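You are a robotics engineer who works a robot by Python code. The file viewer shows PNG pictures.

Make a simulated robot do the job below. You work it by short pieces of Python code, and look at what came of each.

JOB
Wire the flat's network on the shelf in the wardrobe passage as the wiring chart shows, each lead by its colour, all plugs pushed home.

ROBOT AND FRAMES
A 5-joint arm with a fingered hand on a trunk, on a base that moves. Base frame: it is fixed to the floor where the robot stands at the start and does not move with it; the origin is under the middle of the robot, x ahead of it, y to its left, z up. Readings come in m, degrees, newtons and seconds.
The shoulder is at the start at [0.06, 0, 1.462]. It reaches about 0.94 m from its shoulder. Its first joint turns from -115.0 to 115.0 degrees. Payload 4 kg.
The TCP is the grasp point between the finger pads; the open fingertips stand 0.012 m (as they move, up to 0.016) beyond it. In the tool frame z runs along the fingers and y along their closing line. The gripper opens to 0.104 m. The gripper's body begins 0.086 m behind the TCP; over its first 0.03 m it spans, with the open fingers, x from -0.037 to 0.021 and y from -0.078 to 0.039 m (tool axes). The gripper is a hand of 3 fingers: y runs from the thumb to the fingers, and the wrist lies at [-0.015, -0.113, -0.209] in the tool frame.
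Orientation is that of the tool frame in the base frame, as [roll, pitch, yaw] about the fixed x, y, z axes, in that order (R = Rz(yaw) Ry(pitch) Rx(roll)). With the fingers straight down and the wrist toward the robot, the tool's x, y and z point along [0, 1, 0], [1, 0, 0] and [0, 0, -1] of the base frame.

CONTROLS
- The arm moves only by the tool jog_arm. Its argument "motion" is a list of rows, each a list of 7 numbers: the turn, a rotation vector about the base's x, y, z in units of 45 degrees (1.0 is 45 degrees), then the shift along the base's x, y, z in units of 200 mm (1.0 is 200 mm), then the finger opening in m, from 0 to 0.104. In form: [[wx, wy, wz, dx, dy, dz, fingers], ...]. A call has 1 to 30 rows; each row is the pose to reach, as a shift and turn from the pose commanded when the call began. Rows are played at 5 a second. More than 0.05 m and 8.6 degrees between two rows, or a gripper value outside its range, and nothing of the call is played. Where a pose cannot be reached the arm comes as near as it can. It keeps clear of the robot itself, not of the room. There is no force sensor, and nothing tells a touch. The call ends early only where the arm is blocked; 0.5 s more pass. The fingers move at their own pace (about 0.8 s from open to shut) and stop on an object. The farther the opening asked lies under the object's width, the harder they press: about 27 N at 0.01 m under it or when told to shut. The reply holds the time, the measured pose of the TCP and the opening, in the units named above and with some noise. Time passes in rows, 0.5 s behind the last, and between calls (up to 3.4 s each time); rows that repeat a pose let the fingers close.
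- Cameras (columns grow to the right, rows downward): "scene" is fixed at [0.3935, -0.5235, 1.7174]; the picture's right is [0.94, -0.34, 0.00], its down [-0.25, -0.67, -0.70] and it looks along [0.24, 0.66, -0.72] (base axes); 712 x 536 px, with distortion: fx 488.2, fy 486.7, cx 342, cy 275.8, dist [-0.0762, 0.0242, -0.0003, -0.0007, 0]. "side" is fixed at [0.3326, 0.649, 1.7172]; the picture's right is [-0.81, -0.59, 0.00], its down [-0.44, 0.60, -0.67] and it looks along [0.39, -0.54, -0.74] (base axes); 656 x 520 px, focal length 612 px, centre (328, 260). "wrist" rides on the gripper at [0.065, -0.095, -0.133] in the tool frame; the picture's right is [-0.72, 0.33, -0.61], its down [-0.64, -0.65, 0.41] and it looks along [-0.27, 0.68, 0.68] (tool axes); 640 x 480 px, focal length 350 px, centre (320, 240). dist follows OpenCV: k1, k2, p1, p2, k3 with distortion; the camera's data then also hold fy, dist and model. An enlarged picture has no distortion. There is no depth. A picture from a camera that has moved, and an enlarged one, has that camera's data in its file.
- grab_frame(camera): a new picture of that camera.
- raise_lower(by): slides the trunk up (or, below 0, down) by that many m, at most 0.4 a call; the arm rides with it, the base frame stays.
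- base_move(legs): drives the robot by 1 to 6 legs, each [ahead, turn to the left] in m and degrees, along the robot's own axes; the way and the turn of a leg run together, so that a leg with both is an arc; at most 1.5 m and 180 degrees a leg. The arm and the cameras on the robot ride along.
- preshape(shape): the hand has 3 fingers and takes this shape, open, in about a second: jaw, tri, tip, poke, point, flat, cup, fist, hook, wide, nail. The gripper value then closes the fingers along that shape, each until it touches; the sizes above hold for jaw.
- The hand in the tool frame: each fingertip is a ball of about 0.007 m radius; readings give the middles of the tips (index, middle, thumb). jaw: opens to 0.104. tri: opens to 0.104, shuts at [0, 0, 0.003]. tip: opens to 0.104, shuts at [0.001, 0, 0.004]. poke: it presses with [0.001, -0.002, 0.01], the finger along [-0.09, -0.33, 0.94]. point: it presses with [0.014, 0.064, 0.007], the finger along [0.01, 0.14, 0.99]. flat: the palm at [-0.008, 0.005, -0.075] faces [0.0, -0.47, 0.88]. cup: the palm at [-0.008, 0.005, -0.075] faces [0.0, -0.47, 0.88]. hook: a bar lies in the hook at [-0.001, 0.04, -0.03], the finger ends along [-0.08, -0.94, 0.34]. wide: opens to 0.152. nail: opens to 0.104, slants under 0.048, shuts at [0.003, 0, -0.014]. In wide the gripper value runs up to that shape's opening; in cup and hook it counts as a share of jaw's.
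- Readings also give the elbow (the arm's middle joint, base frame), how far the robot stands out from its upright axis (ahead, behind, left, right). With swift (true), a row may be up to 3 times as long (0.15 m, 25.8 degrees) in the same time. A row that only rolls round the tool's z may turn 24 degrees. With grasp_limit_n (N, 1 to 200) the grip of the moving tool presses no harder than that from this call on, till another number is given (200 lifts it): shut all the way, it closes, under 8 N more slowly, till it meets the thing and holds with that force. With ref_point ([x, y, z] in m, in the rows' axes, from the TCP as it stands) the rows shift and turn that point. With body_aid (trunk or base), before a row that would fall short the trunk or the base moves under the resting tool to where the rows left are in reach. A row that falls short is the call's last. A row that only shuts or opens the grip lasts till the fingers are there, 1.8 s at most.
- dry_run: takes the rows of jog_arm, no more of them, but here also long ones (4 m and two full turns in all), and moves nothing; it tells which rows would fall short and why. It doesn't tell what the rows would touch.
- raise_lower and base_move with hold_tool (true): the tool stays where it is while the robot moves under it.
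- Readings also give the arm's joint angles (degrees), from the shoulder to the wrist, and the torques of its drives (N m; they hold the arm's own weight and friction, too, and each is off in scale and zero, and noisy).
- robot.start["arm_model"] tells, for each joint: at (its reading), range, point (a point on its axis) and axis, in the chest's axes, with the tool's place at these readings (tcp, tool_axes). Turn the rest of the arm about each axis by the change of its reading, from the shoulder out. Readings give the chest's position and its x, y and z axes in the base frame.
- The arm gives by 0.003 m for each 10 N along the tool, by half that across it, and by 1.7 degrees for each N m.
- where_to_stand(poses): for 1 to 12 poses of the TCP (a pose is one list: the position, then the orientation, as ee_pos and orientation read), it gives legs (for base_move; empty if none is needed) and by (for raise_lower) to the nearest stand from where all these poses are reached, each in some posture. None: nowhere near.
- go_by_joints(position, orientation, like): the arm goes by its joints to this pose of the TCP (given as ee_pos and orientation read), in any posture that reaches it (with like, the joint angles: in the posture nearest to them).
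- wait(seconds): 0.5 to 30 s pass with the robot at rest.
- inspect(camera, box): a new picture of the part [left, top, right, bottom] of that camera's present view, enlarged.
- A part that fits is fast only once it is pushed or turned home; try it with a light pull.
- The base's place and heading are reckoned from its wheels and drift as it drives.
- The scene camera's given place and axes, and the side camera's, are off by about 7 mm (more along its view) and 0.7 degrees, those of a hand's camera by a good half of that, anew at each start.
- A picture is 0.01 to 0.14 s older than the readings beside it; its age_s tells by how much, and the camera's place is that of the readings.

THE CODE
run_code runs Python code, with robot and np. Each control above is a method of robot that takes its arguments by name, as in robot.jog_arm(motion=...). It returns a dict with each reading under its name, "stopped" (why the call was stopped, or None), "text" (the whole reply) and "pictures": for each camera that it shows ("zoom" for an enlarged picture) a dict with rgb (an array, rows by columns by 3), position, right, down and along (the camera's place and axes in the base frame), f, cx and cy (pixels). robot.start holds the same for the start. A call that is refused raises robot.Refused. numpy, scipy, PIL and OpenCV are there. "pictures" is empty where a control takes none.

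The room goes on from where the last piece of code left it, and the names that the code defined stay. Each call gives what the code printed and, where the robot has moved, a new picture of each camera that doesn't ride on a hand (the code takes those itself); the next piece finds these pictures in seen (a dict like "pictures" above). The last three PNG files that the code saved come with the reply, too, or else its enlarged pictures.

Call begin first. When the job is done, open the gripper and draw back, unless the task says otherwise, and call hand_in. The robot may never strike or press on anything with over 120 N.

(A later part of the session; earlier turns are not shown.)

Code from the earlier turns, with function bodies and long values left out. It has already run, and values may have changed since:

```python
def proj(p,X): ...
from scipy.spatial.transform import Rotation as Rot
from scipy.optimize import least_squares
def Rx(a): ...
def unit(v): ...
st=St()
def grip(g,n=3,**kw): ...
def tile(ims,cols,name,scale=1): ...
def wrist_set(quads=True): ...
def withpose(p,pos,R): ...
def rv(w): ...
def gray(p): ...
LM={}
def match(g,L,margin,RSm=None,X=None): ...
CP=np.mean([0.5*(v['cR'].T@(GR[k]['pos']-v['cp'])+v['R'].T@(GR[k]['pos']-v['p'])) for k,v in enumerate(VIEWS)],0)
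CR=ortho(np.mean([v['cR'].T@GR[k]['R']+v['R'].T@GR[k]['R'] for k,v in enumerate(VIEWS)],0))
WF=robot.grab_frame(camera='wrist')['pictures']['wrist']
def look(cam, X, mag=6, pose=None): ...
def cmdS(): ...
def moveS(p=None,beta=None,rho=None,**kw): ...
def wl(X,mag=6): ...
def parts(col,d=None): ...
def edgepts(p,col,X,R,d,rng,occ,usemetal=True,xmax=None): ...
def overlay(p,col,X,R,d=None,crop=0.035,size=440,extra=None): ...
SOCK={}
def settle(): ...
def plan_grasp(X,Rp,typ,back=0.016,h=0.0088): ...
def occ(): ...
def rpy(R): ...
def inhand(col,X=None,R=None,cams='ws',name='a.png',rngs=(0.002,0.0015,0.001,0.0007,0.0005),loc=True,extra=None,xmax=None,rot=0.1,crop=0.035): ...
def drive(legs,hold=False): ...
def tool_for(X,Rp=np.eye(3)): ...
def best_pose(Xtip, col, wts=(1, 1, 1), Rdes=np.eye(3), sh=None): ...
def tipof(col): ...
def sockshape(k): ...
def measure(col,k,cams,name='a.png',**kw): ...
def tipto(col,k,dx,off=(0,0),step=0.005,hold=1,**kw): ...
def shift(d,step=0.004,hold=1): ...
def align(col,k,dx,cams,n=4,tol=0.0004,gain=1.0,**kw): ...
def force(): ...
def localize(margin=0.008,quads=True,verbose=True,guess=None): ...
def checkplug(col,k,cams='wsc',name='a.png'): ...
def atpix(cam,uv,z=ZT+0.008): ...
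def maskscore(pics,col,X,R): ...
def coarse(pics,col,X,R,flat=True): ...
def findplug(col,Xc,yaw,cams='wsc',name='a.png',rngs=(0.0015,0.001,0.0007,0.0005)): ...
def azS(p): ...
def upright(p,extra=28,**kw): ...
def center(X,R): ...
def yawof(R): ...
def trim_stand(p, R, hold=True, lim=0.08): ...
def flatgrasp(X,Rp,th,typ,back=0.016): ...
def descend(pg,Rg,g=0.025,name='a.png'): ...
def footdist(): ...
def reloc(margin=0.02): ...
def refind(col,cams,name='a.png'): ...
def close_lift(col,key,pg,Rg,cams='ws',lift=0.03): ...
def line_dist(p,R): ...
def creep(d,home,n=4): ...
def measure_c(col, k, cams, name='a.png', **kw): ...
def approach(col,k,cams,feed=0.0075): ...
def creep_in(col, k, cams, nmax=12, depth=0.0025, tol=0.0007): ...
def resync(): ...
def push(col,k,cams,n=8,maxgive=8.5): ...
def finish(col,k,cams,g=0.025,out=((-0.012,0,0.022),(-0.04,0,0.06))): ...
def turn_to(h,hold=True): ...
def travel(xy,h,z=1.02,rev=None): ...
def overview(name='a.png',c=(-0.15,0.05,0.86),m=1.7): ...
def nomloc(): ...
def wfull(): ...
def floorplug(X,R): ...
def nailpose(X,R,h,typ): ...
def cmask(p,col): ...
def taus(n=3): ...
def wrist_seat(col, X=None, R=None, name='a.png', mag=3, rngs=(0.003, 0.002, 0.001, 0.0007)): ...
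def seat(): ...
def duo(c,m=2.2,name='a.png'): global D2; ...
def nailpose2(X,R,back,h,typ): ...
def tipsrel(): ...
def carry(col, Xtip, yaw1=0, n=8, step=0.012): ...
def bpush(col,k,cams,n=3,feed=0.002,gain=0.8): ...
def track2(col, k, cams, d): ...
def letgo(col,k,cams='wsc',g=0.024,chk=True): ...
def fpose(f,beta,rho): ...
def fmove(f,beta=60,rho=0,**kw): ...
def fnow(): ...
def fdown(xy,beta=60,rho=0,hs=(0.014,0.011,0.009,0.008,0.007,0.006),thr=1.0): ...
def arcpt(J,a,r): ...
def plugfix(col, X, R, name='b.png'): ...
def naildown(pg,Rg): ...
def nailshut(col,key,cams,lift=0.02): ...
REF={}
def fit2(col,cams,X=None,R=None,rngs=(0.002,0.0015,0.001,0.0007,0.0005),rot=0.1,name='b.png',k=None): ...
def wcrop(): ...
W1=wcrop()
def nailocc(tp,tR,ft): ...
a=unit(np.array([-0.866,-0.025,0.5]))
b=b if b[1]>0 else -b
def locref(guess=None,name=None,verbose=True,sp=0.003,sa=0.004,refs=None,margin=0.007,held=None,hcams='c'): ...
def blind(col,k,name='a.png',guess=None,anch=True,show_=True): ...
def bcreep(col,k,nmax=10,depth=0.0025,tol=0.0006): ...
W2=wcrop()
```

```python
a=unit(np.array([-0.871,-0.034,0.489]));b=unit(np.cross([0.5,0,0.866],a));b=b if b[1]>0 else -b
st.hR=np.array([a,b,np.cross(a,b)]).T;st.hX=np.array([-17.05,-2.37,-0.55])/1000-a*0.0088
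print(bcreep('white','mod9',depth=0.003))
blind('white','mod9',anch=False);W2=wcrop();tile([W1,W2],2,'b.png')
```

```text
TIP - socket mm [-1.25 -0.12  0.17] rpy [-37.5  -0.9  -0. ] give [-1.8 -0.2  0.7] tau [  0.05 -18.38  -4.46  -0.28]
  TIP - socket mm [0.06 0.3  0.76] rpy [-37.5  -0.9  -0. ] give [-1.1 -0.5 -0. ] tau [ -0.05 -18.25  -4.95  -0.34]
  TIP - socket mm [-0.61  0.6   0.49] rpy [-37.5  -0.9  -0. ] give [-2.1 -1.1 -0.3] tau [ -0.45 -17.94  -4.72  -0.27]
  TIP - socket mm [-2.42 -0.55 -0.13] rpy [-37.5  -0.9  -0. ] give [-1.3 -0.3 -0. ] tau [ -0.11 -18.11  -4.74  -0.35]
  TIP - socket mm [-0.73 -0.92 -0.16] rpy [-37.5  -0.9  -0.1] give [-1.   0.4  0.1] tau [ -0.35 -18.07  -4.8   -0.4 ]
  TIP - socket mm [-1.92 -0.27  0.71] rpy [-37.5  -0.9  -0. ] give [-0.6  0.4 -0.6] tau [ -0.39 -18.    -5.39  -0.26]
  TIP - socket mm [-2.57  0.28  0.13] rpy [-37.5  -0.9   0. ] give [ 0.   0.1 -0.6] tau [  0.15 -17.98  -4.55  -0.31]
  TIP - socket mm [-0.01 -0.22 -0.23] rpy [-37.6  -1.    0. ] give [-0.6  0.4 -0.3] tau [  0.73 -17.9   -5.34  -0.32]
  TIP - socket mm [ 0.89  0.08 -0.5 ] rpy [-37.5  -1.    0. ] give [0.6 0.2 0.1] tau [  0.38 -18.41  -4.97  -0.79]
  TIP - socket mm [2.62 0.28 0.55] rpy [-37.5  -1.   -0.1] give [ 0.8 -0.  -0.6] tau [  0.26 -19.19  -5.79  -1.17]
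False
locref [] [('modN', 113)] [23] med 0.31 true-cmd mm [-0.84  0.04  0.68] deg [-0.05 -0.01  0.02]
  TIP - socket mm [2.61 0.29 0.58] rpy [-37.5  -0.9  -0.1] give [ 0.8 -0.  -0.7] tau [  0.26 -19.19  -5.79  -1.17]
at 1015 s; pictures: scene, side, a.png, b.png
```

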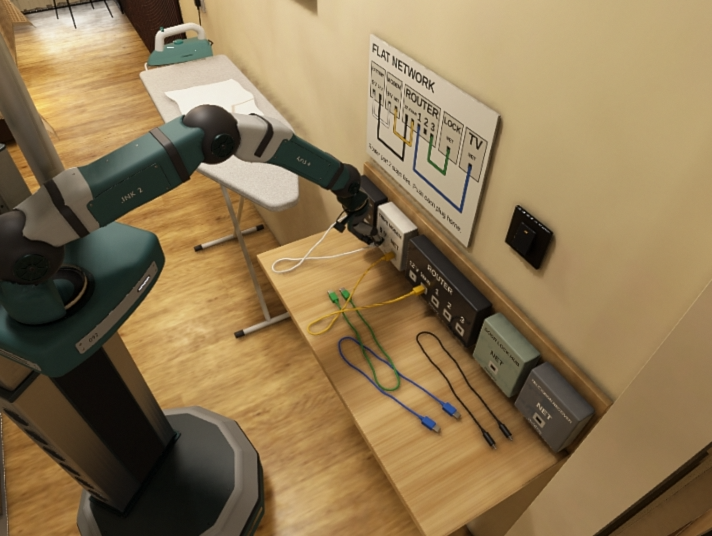

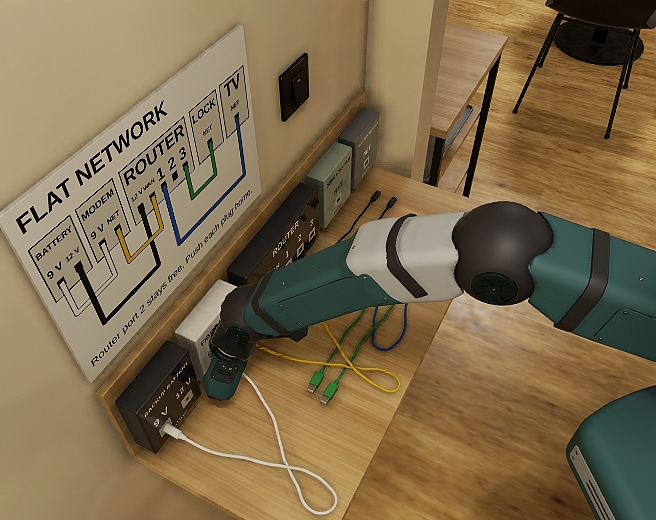

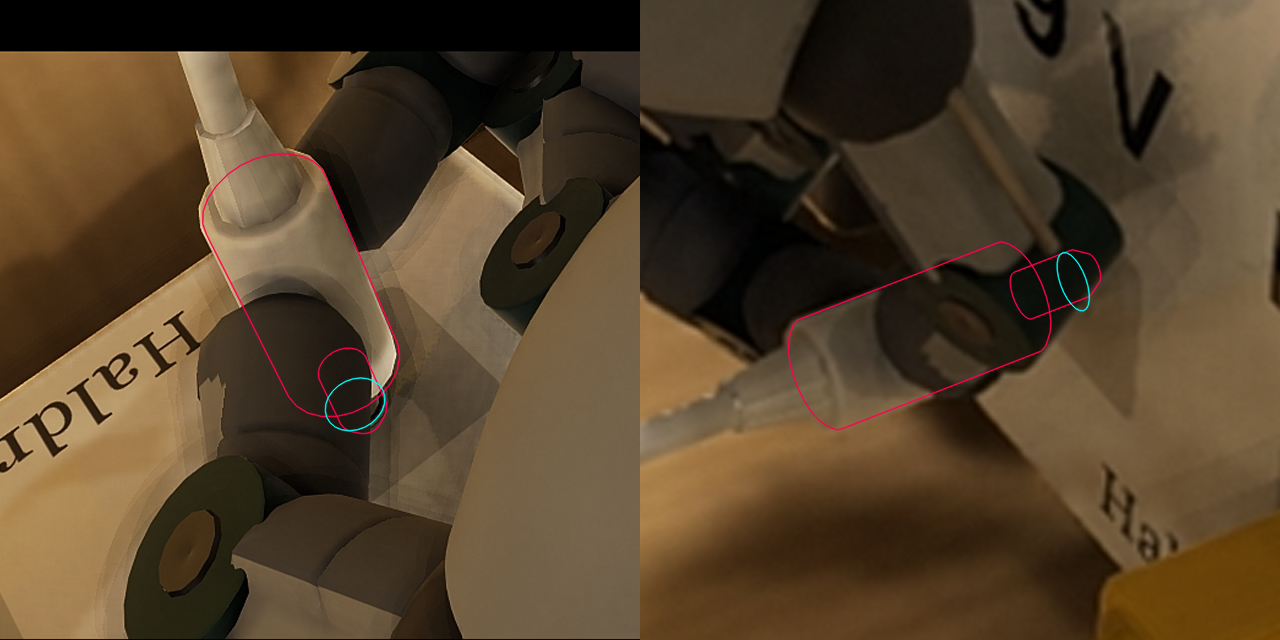

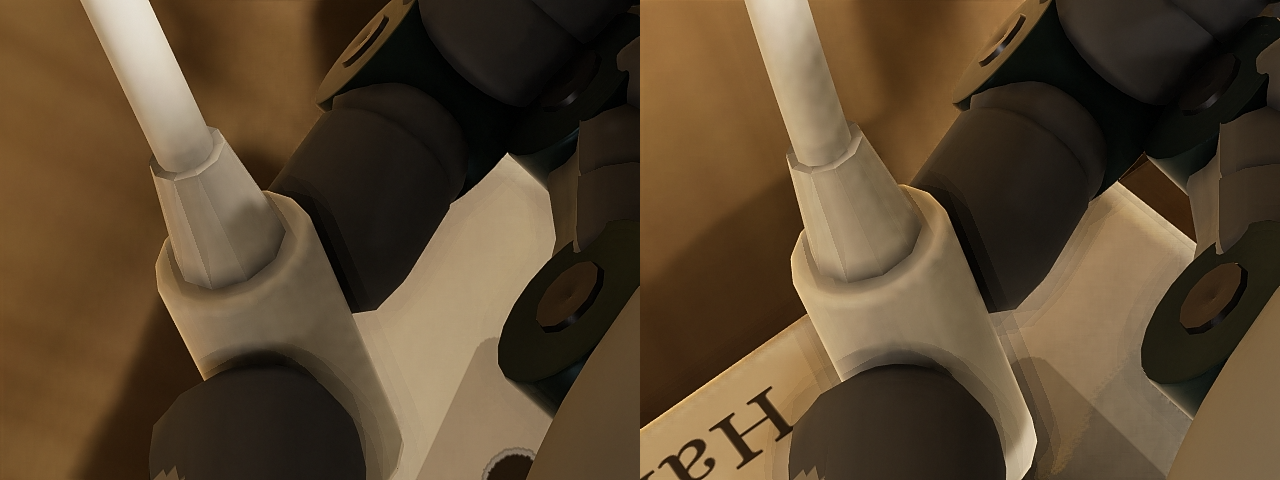

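```python
hX0,hR0=st.hX.copy(),st.hR.copy()
def bpush2(col,k,n,feed=0.002,cams='wc',gain=0.7):
    for i in range(n):
        e=st.tp+st.tR@(hX0-hR0[:,0]*0.014)-SOCK[k]
        tp=st.tp.copy();d=np.array([feed,-gain*e[1],-gain*e[2]]);shift(d,step=0.002)
        locref(guess=(tp+d*0.6,cmdS()[1]),verbose=False,sa=0.008)
        e=st.tp+st.tR@hX0-SOCK[k];give=(cmdS()[0]-st.tp)*1000
        fit2(col,cams,rngs=(0.0015,0.001,0.0007,0.0005),rot=0.03,name=None)
        print('>> hand says',(e*1000).round(2),'plug shoulder',((st.pX-SOCK[k])*1000).round(2),'give',give.round(1),'tau',st.tau[[0,1,3,5]])
        if st.pX[0]>-0.0007 or give[0]>6:break
    tile([overlay(p,col,st.pX,st.pR,extra=sockshape(k),crop=0.035,size=640) for p in st.pics],2,'a.png')
bpush2('white','mod9',3)
```

```text
white X [-0.0067  0.2783  0.8649] rpy [-37.7  -2.8   0.2] n [66, 0, 34, 0] med 0.59
  hX [-8.22 -3.15 -6.59] a [-0.884 -0.051  0.465] tip in tool [-16.   -3.6  -2.5]
>> hand says [-4.89  0.09 -0.77] plug shoulder [-6.73 -0.24  0.65] give [ 1.5 -0.   0.4] tau [ -0.73 -19.05  -6.37  -1.36]
white X [-0.0056  0.2783  0.8651] rpy [-37.7  -1.5   0.4] n [68, 0, 33, 0] med 0.63
  hX [-7.9  -2.85 -6.78] a [-0.876 -0.034  0.481] tip in tool [-15.61  -3.15  -2.55]
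>> hand says [-3.41 -0.16 -0.39] plug shoulder [-5.64 -0.26  0.85] give [2.  0.2 0.7] tau [  0.32 -19.63  -7.16  -1.69]
white X [-0.0053  0.2786  0.8656] rpy [-37.7   0.9  -1.8] n [66, 0, 36, 0] med 0.57
  hX [-6.7  -2.99 -6.82] a [-0.847 -0.038  0.529] tip in tool [-14.16  -3.32  -2.16]
>> hand says [-2.03  0.57  0.39] plug shoulder [-5.31  0.    1.28] give [ 2.6 -0.4  0.4] tau [  0.92 -20.18  -7.27  -1.73]
at 1018 s; pictures: scene, side, a.png
```

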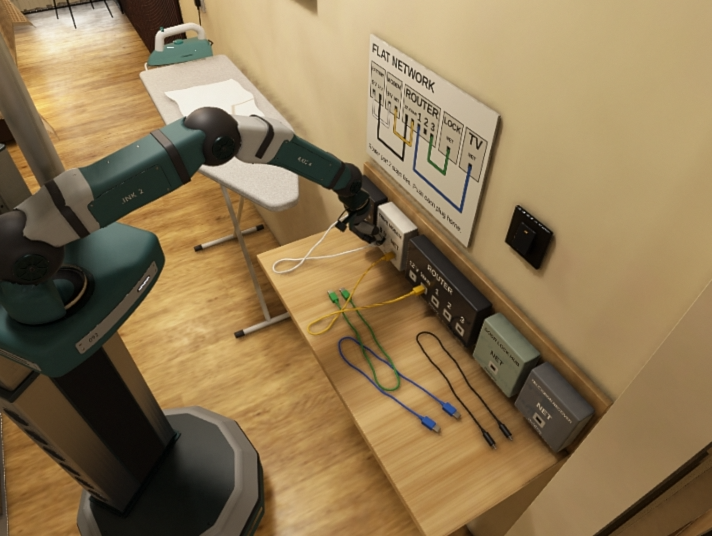

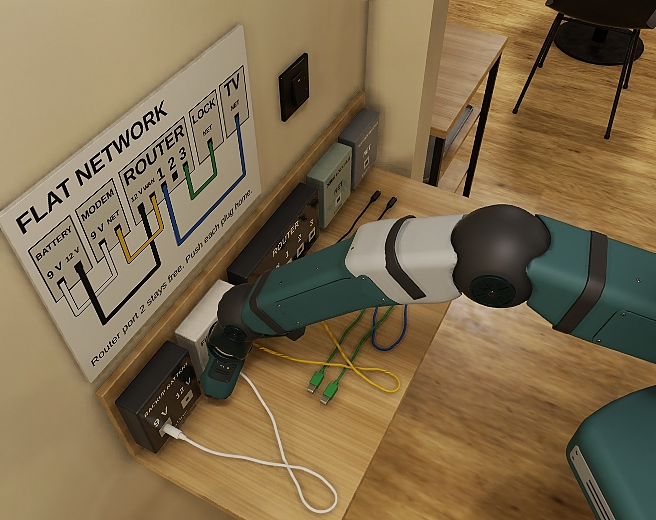

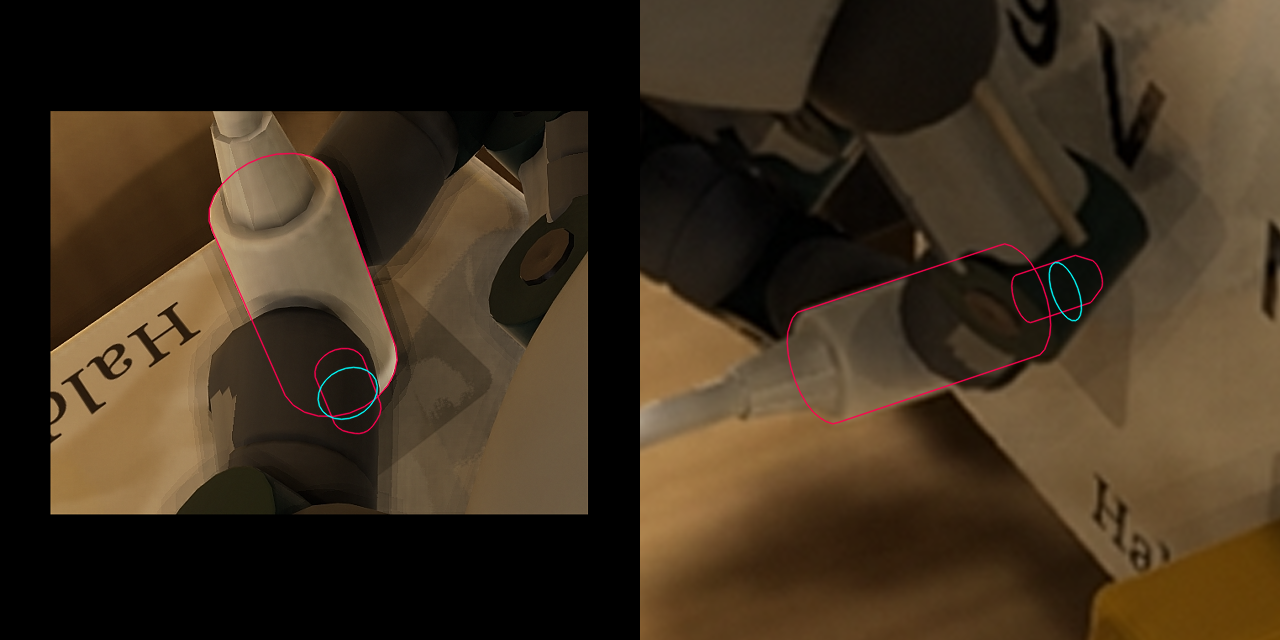

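```python
grip(0.0,4,grasp_limit_n=18);print(st.w,st.r['fingertips'])
locref(guess=(st.tp,cmdS()[1]),sa=0.008);fit2('white','wc',rngs=(0.0015,0.001,0.0007,0.0005),rot=0.03,name=None,k='mod9');tipsrel()
bpush2('white','mod9',2);tipsrel()
```

```text
0.0078 [[0.0038, 0.0103, -0.0149], [-0.0087, -0.0026, -0.0587], [0.002, -0.0132, -0.0143]]
locref [] [('modN', 119)] [] med 0.33 true-cmd mm [-2.62  0.81 -0.23] deg [-0.25 -0.1   0.18]
white X [-0.0052  0.2786  0.8655] rpy [-37.7   0.8  -2.1] n [66, 0, 35, 0] med 0.58
  hX [-6.57 -3.16 -6.51] a [-0.847 -0.042  0.53 ] tip in tool [-14.02  -3.53  -1.85]
  TIP - socket mm [ 3.56 -0.28  1.13]
  tips in plug frame [[-13.8, 12.9, 1.6], [-11.0, -10.5, 2.1]] theta 32.0
white X [-0.0047  0.2784  0.8651] rpy [-37.7  -1.5   1.3] n [67, 0, 36, 0] med 0.69
  hX [-6.42 -2.23 -7.29] a [-0.882 -0.021  0.47 ] tip in tool [-14.18  -2.41  -3.15]
>> hand says [-0.89 -0.4   0.18] plug shoulder [-4.67 -0.21  0.82] give [ 3.5 -0.1  0.4] tau [  1.17 -20.84  -7.88  -2.25]
white X [-0.0036  0.2784  0.8649] rpy [-37.8  -3.7   1.6] n [70, 0, 38, 0] med 0.65
  hX [-5.3  -2.3  -8.68] a [-0.896 -0.041  0.441] tip in tool [-13.19  -2.66  -4.8 ]
>> hand says [ 1.85 -0.71 -0.55] plug shoulder [-3.59 -0.22  0.66] give [2.8 0.5 1.2] tau [  1.38 -21.71  -9.07  -3.  ]
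  tips in plug frame [[-11.4, 12.1, 1.6], [-9.9, -10.8, 2.2]] theta 26.2
at 1020 s; pictures: scene, side, a.png
```

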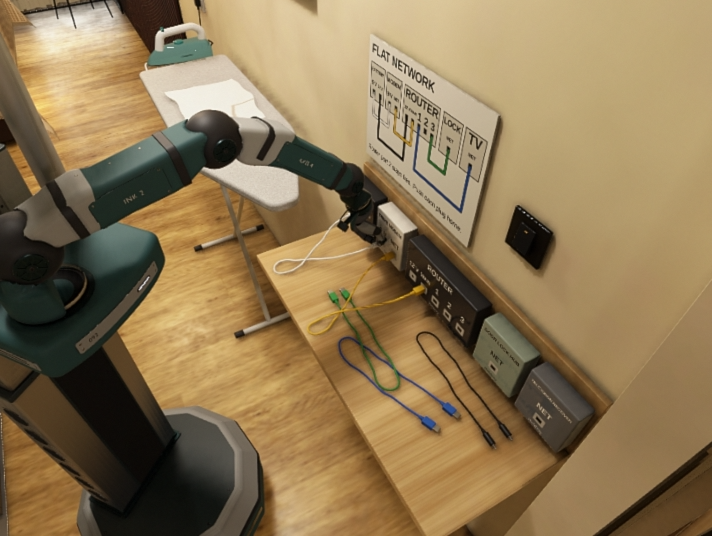

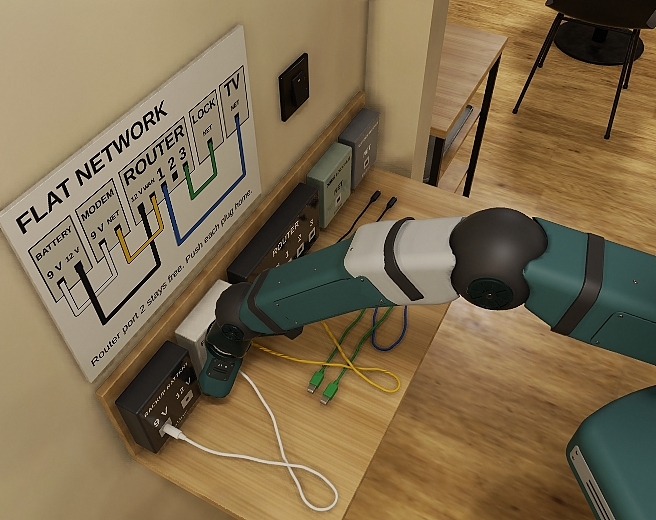

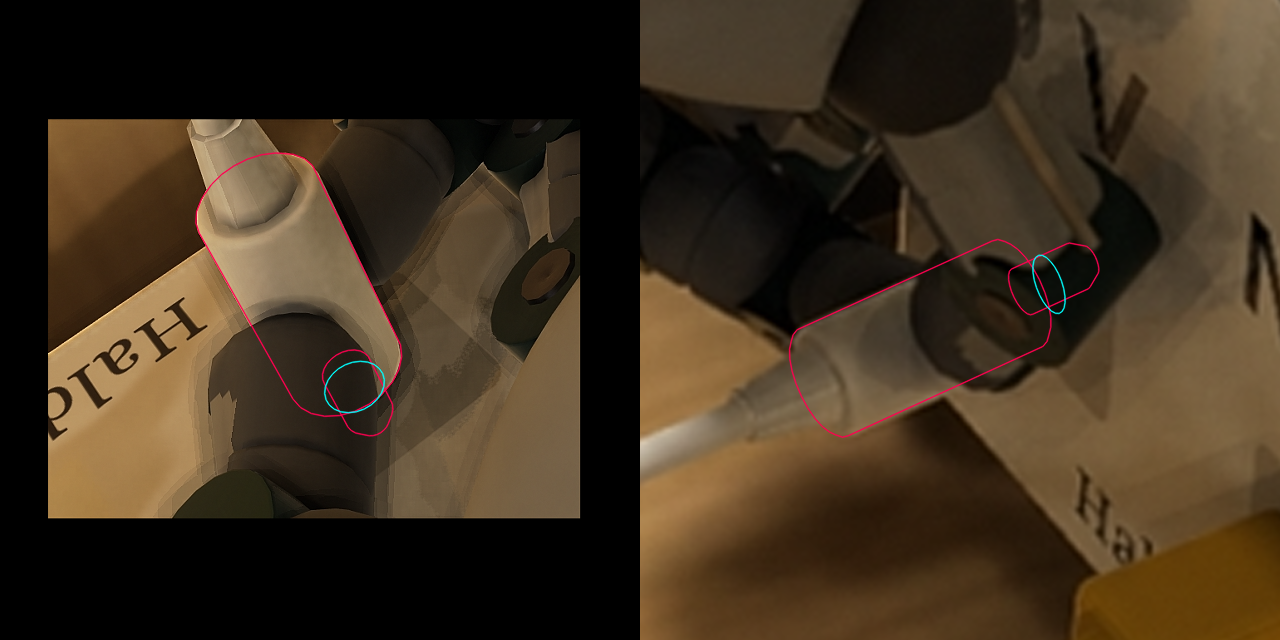

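```python
tp=st.tp.copy();shift([-0.004,0,0],step=0.002);locref(guess=(tp-[0.0015,0,0],cmdS()[1]),sa=0.008);print(st.tau[[0,1,3,5]])
grip(0.015,4);print(st.w,st.r['fingertips'])
locref();st.tso=st.tp-st.Rso@st.cmd_p
Xs=SOCK['mod9']+[-0.0036,0,0];fit2('white','wc',Xs,Rx(-37.5),rngs=(0.002,0.0015,0.001,0.0007,0.0005),rot=0.05,name='b.png',k='mod9');tipsrel()
```

```text
locref [] [('modN', 118)] [] med 0.3 true-cmd mm [ 0.42 -0.88 -0.81] deg [-0.25 -0.12  0.14]
[ -0.04 -19.17  -5.7   -0.27]
0.0144 [[0.0031, 0.015, -0.0127], [-0.0087, -0.0041, -0.0479], [0.0025, -0.016, -0.0148]]
locref [] [('modN', 114)] [] med 0.31 true-cmd mm [-0.   -0.74 -0.18] deg [-0.07 -0.02  0.04]
white X [-0.0033  0.2782  0.8652] rpy [-37.6  -2.4   2.8] n [74, 0, 37, 0] med 0.72
  hX [-6.35 -1.78 -7.51] a [-0.896 -0.009  0.444] tip in tool [-14.23  -1.86  -3.61]
  TIP - socket mm [5.47 0.03 1.3 ]
  tips in plug frame [[-10.9, 16.7, 0.5], [-11.0, -14.3, 2.6]] theta 26.4
at 1023 s; pictures: scene, side, b.png
```

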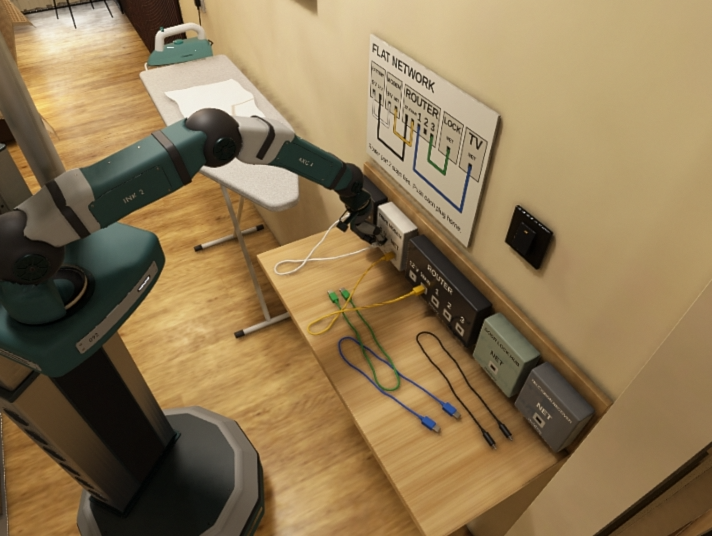

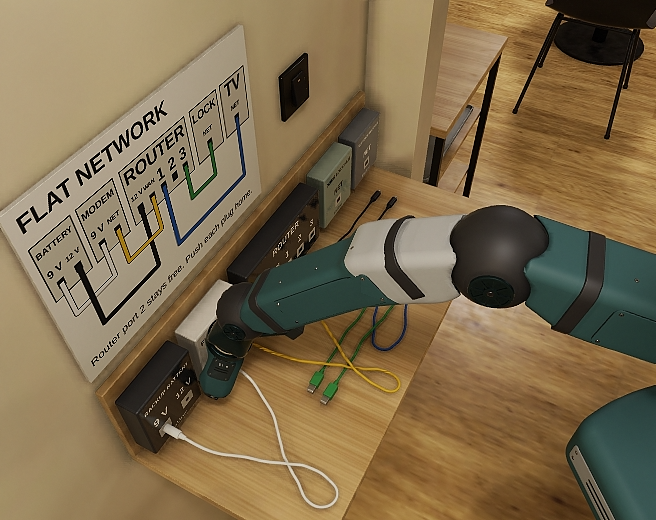

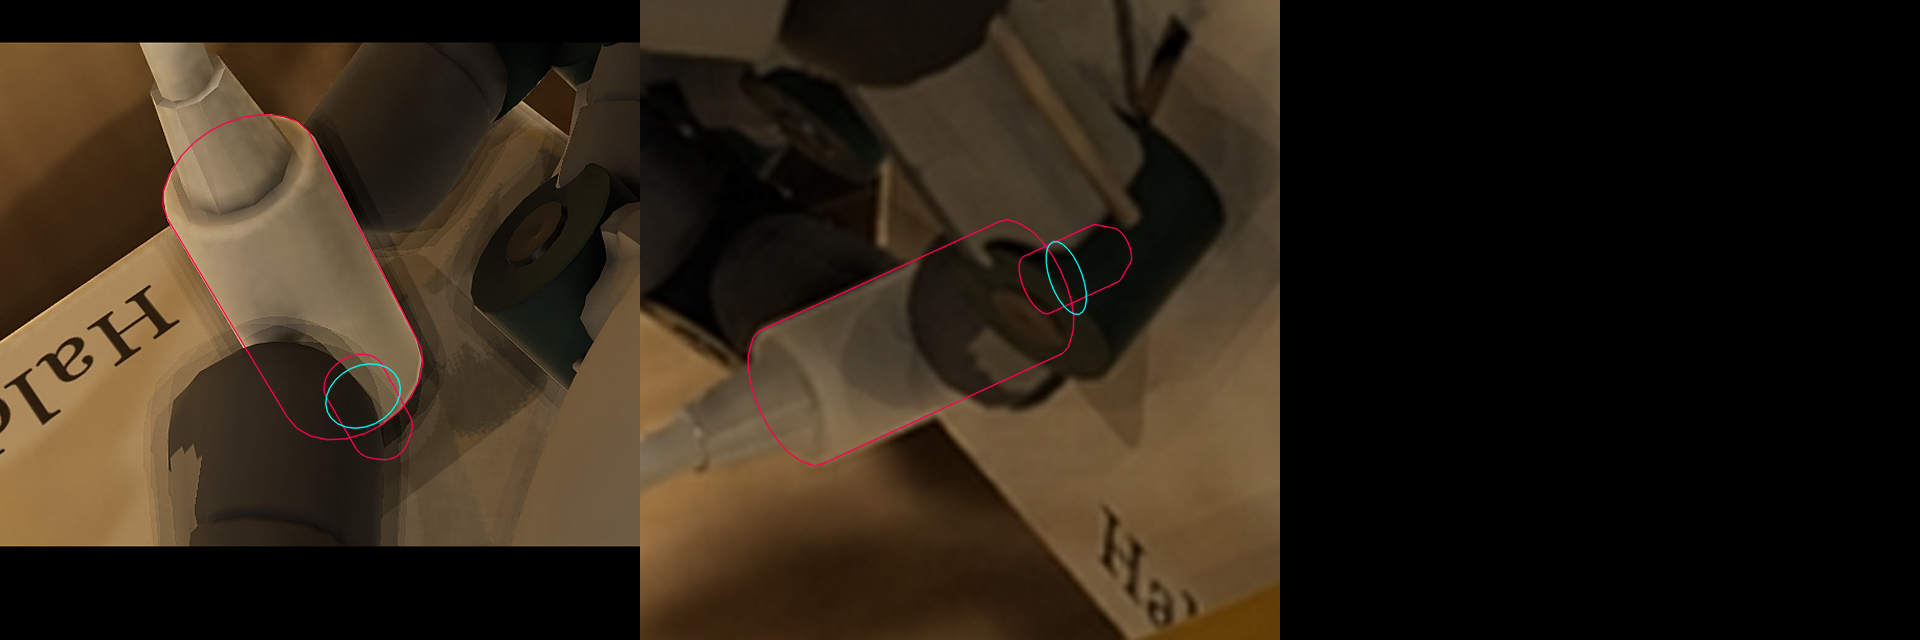

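```python
d=-0.0085*st.pR[:,0]-0.0007*st.pR[:,2];shift(d,step=0.003)
locref();st.tso=st.tp-st.Rso@st.cmd_p
X,R=st.pX.copy(),st.pR.copy();fit2('white','wc',X,R,rngs=(0.001,0.0007,0.0005),rot=0.05,name=None,k='mod9');tipsrel()
for lim in [8,18]:grip(0.0,4,grasp_limit_n=lim)
locref(sa=0.008);fit2('white','wc',st.pX,st.pR,rngs=(0.0015,0.001,0.0007,0.0005),rot=0.05,name='b.png',k='mod9');tipsrel()
hX0,hR0=st.hX.copy(),st.hR.copy()
SOCK0=SOCK['mod9'].copy();SOCK['mod9']=SOCK0+[0,-0.0002,0.0007]
try:bpush2('white','mod9',4);tipsrel()
finally:SOCK['mod9']=SOCK0
```

```text
locref [] [('modN', 111)] [] med 0.27 true-cmd mm [ 0.58  1.67 -0.54] deg [-0.05 -0.02  0.04]
white X [-0.0036  0.2781  0.8652] rpy [-37.5  -2.    1.2] n [59, 0, 17, 0] med 0.45
  hX [-13.13  -3.5   -4.25] a [-0.885 -0.026  0.464] tip in tool [-20.92  -3.73  -0.17]
  TIP - socket mm [ 5.17 -0.26  1.19]
  tips in plug frame [[-18.8, 18.0, -0.1], [-18.4, -13.0, 2.1]] theta 27.6
locref [] [('modN', 118)] [] med 0.26 true-cmd mm [-0.08 -0.29 -0.16] deg [-0.21 -0.06  0.13]
white X [-0.004   0.2782  0.8651] rpy [-37.5  -2.8   0.6] n [62, 0, 14, 1] med 0.46
  hX [-12.98  -3.29  -4.64] a [-0.886 -0.045  0.462] tip in tool [-20.77  -3.68  -0.57]
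  TIP - socket mm [ 4.74 -0.29  1.22]
  tips in plug frame [[-18.1, 12.8, -1.5], [-18.0, -11.2, 0.9]] theta 27.5
white X [-0.0038  0.2782  0.865 ] rpy [-37.5  -3.2   0.8] n [63, 0, 16, 1] med 0.55
  hX [-12.72  -3.17  -4.83] a [-0.889 -0.047  0.455] tip in tool [-20.54  -3.58  -0.82]
>> hand says [-3.52 -0.3   0.04] plug shoulder [-3.84 -0.19  0.  ] give [1.5 0.6 0.6] tau [  0.2  -18.85  -6.23  -1.31]
white X [-0.0036  0.2782  0.865 ] rpy [-37.5  -3.3   0.5] n [63, 0, 15, 0] med 0.47
  hX [-12.65  -3.13  -4.95] a [-0.889 -0.052  0.456] tip in tool [-20.47  -3.59  -0.94]
>> hand says [-3.2  -0.31 -0.01] plug shoulder [-3.64 -0.12 -0.02] give [3.2 1.  1.1] tau [  0.89 -20.66  -7.67  -2.02]
white X [-0.0034  0.2783  0.8652] rpy [-37.4  -2.8  -0.8] n [63, 0, 18, 0] med 0.37
  hX [-11.78  -3.57  -5.31] a [-0.878 -0.065  0.475] tip in tool [-19.5   -4.14  -1.13]
>> hand says [-2.02  0.23  0.07] plug shoulder [-3.39 -0.03  0.24] give [4.  0.7 1.5] tau [  0.28 -21.08  -8.24  -2.35]
white X [-0.0014  0.2784  0.8652] rpy [-37.4  -1.2  -1.2] n [62, 0, 22, 0] med 0.57
  hX [-11.05  -2.98  -5.08] a [-0.865 -0.051  0.498] tip in tool [-18.67  -3.43  -0.69]
>> hand says [0.49 0.14 0.85] plug shoulder [-1.39 -0.01  0.23] give [3.5 0.8 1.2] tau [  1.05 -22.27  -8.78  -2.54]
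  tips in plug frame [[-17.6, 12.1, 0.7], [-17.6, -11.0, 0.8]] theta 29.9
at 1030 s; pictures: scene, side, b.png, a.png
```

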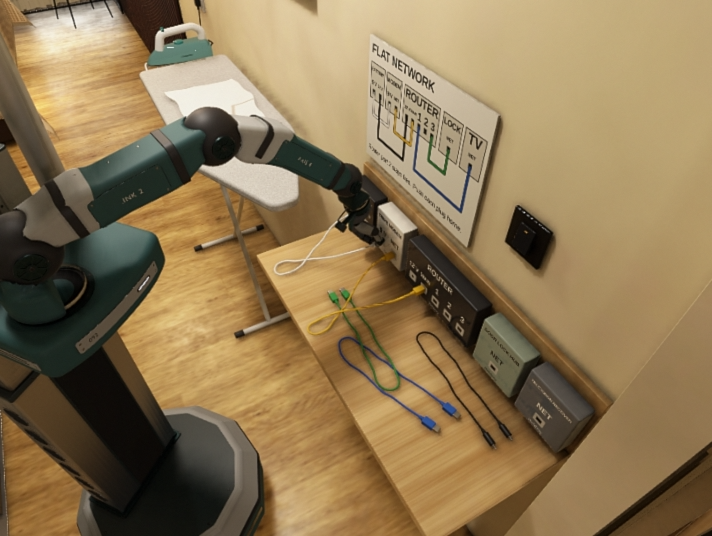

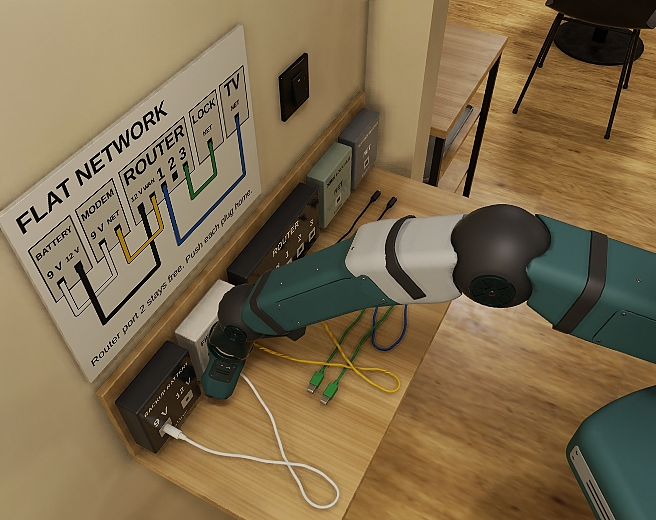

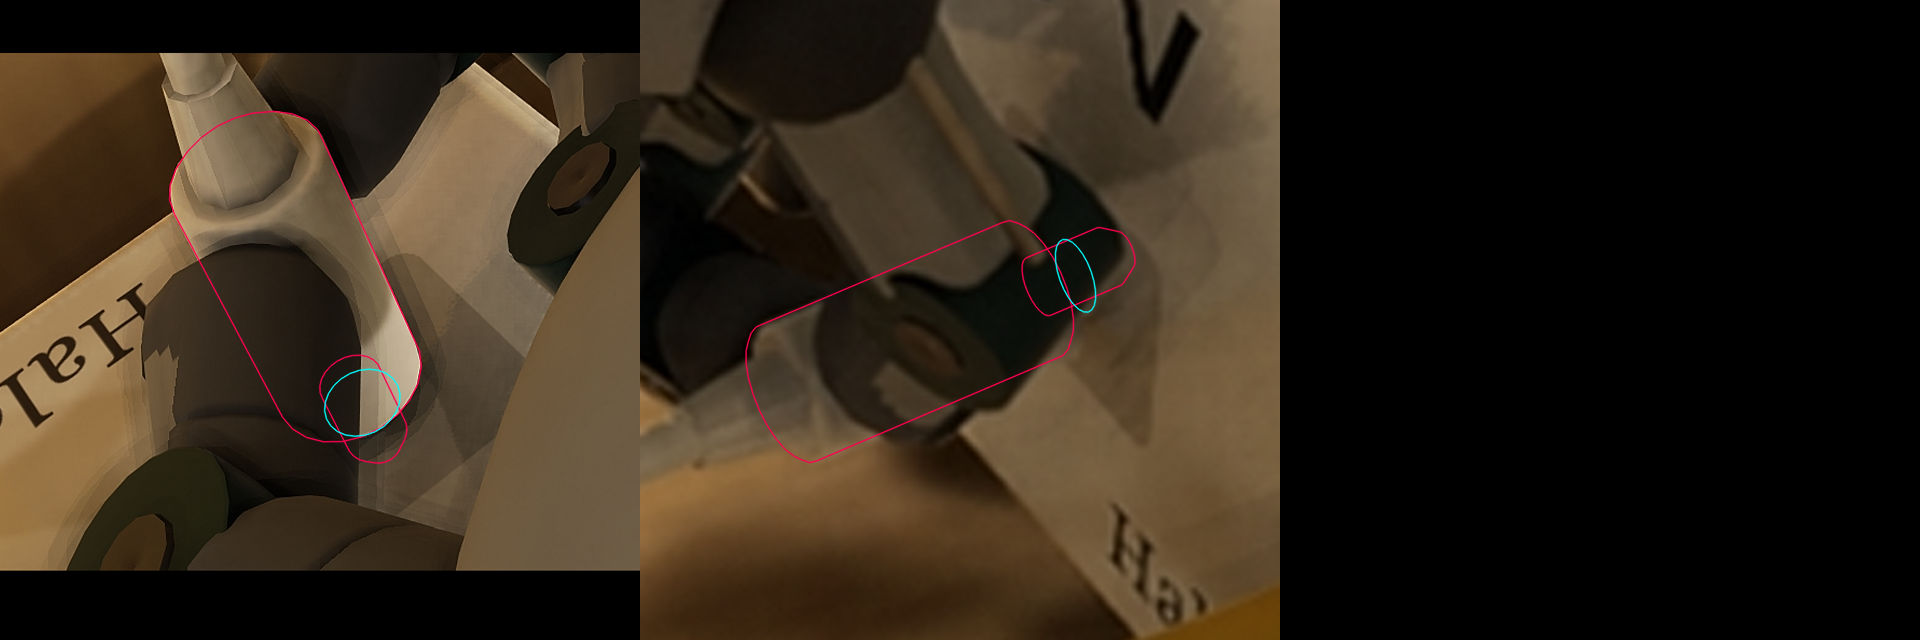

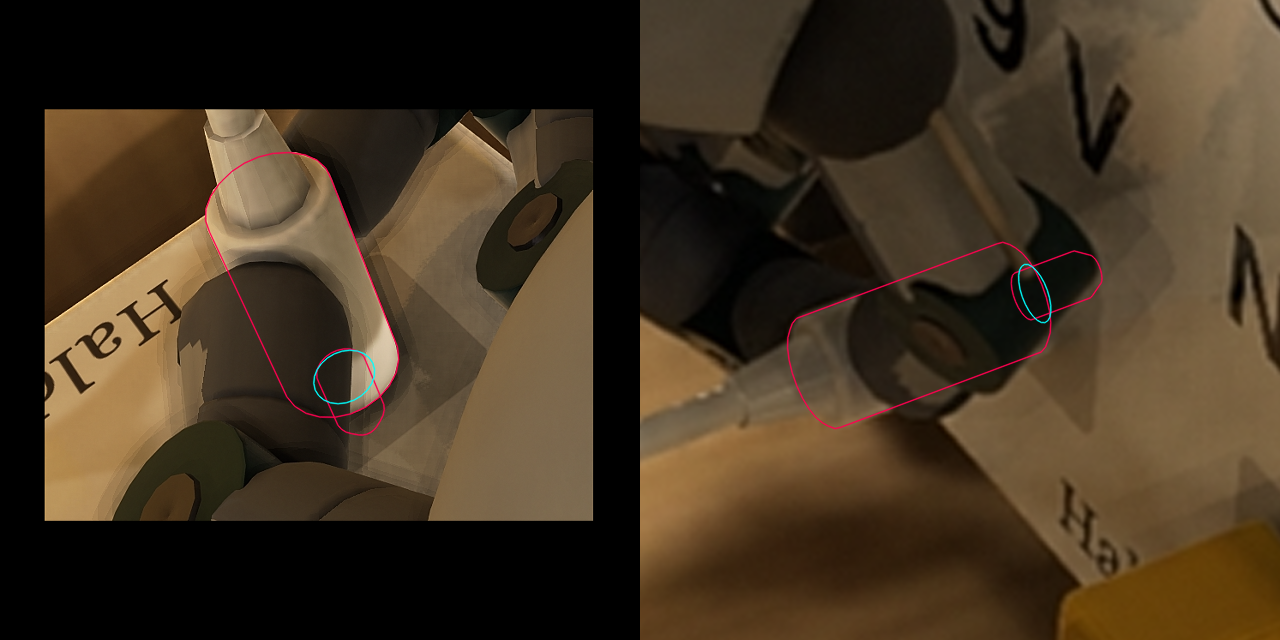

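```python
SOCK['mod9']=SOCK0+[0,-0.0002,0.0007]
try:
    bpush2('white','mod9',1);bpush2('white','mod9',1,feed=0.0015)
finally:SOCK['mod9']=SOCK0
give=cmdS()[0]-st.tp;tp=st.tp.copy()
shift(-give+[-0.0025,0,0],step=0.002);locref(guess=(tp-[0.002,0,0],cmdS()[1]),sa=0.008);fit2('white','wc',st.pX,st.pR,rngs=(0.0015,0.001,0.0007,0.0005),rot=0.03,name=None,k='mod9');print(st.tau[[0,1,3,5]])
shift([0.0015,0,0]);letgo('white','mod9',g=0.02,chk=False)
moveS([-0.16,0.16,0.96],55,10);reloc();checkplug('white','mod9','wsc');overview('b.png')
```

```text
white X [-0.0005  0.2784  0.8653] rpy [-37.4  -1.1  -1. ] n [64, 0, 21, 0] med 0.58
  hX [-10.93  -2.81  -5.03] a [-0.867 -0.049  0.496] tip in tool [-18.56  -3.24  -0.66]
>> hand says [1.44 0.11 1.16] plug shoulder [-0.53  0.03  0.35] give [4.6 0.8 0.7] tau [  0.39 -23.05  -9.24  -3.3 ]
white X [-0.0004  0.2784  0.8652] rpy [-37.4  -1.3  -1. ] n [62, 0, 22, 0] med 0.51
  hX [-10.54  -2.82  -5.02] a [-0.867 -0.051  0.495] tip in tool [-18.17  -3.27  -0.66]
>> hand says [1.96 0.29 1.19] plug shoulder [-0.35  0.07  0.23] give [5.6 0.7 0.4] tau [ -0.78 -23.43 -10.17  -3.86]
locref [] [('modN', 119)] [] med 0.33 true-cmd mm [ 0.59 -0.51  0.44] deg [-0.24 -0.1   0.12]
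white X [-0.0004  0.2783  0.8652] rpy [-37.4   0.1  -0.1] n [61, 0, 23, 0] med 0.58
  hX [-12.06  -2.24  -3.97] a [-0.864 -0.022  0.503] tip in tool [-19.66  -2.44   0.45]
  TIP - socket mm [ 8.37 -0.25  0.88]
[ -1.28 -19.14  -4.88   0.07]
off along [-0.    0.61  0.79]
localize failed 1
localize failed 1
Traceback (most recent call last):
  File "code149", line 7, in <module>
    shift([0.0015,0,0]);letgo('white','mod9',g=0.02,chk=False)
                        ~~~~~^^^^^^^^^^^^^^^^^^^^^^^^^^^^^^^^^
  File "code116", line 4, in letgo
    shift(np.array([-0.010,0,0])+0.022*c,step=0.005);shift(np.array([-0.04,0,0.04])+0.025*c,step=0.015);resync();reloc(0.012)
                                                                                                                 ~~~~~^^^^^^^
  File "code49", line 5, in reloc
    if localize(0.016) is None:raise Exception('no localisation')
                               ^^^^^^^^^^^^^^^^^^^^^^^^^^^^^^^^^^
Exception: no localisation
at 1038 s; pictures: scene, side, a.png
```

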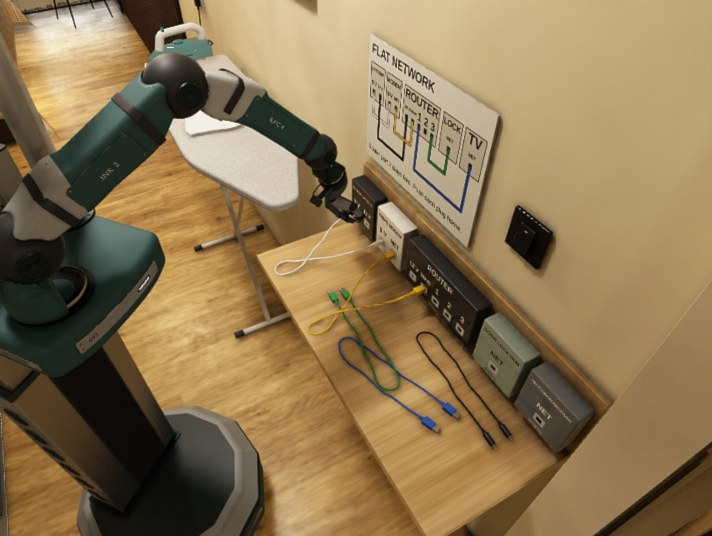

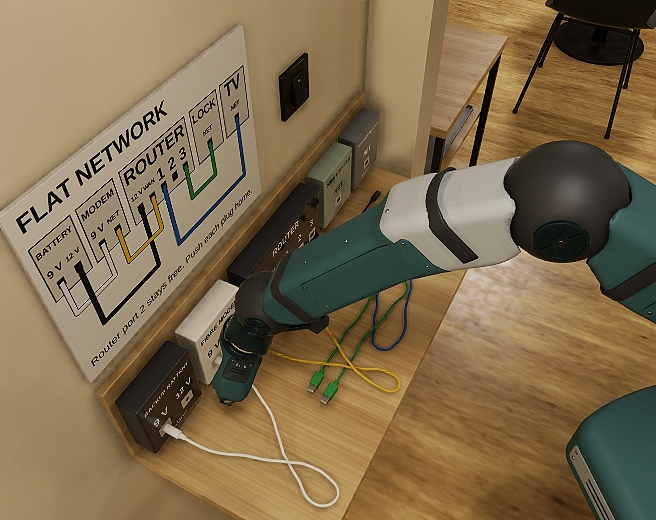

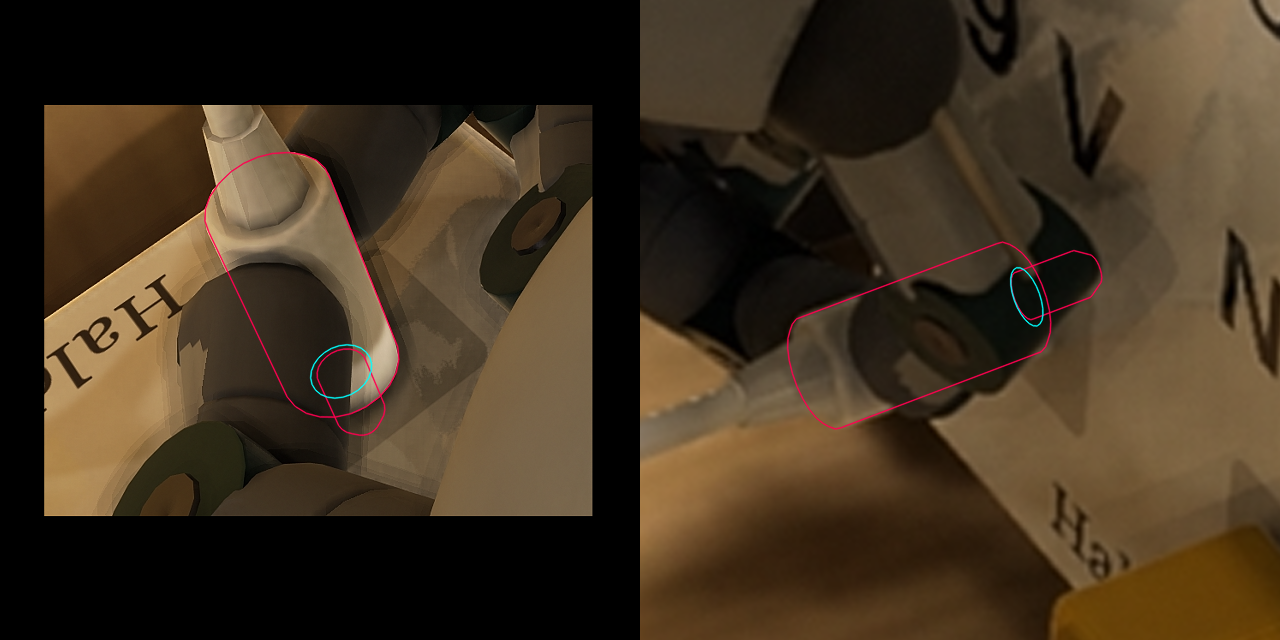

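```python
moveS([-0.13,0.27,0.98],67,-70,step=0.02);moveS([-0.2,0.12,0.96],55,10);reloc();checkplug('white','mod9','wsc',name='a.png');checkplug('white','bat9','sc',name='c.png');overview('b.png')
```

```text
coarse 8 0 shift mm [ 0.1 -3.4  1.8] yaw -0.12
loc n=10 med=0.03px tcp [-0.2002  0.1171  0.9613] true-cmd mm [-0.26  0.54 -0.53] deg [-0.1  -0.17 -0.1 ]
anchored: base [ -0.749    0.2445 -50.1006] sh [-0.7105  0.1985  1.2234]
white X [0.0001 0.2786 0.8648] rpy [ 0.   0.4 -0. ] n [98, 93, 69] med 0.63
mod9 shoulder - socket mm [ 0.14 -0.01  0.51]
white X [-0.0001  0.4137  0.8644] rpy [ 0.  -2.3 -0.3] n [100, 67] med 0.44
bat9 shoulder - socket mm [-0.12  0.16 -0.14]
at 1044 s; pictures: scene, side, a.png, c.png, b.png
```

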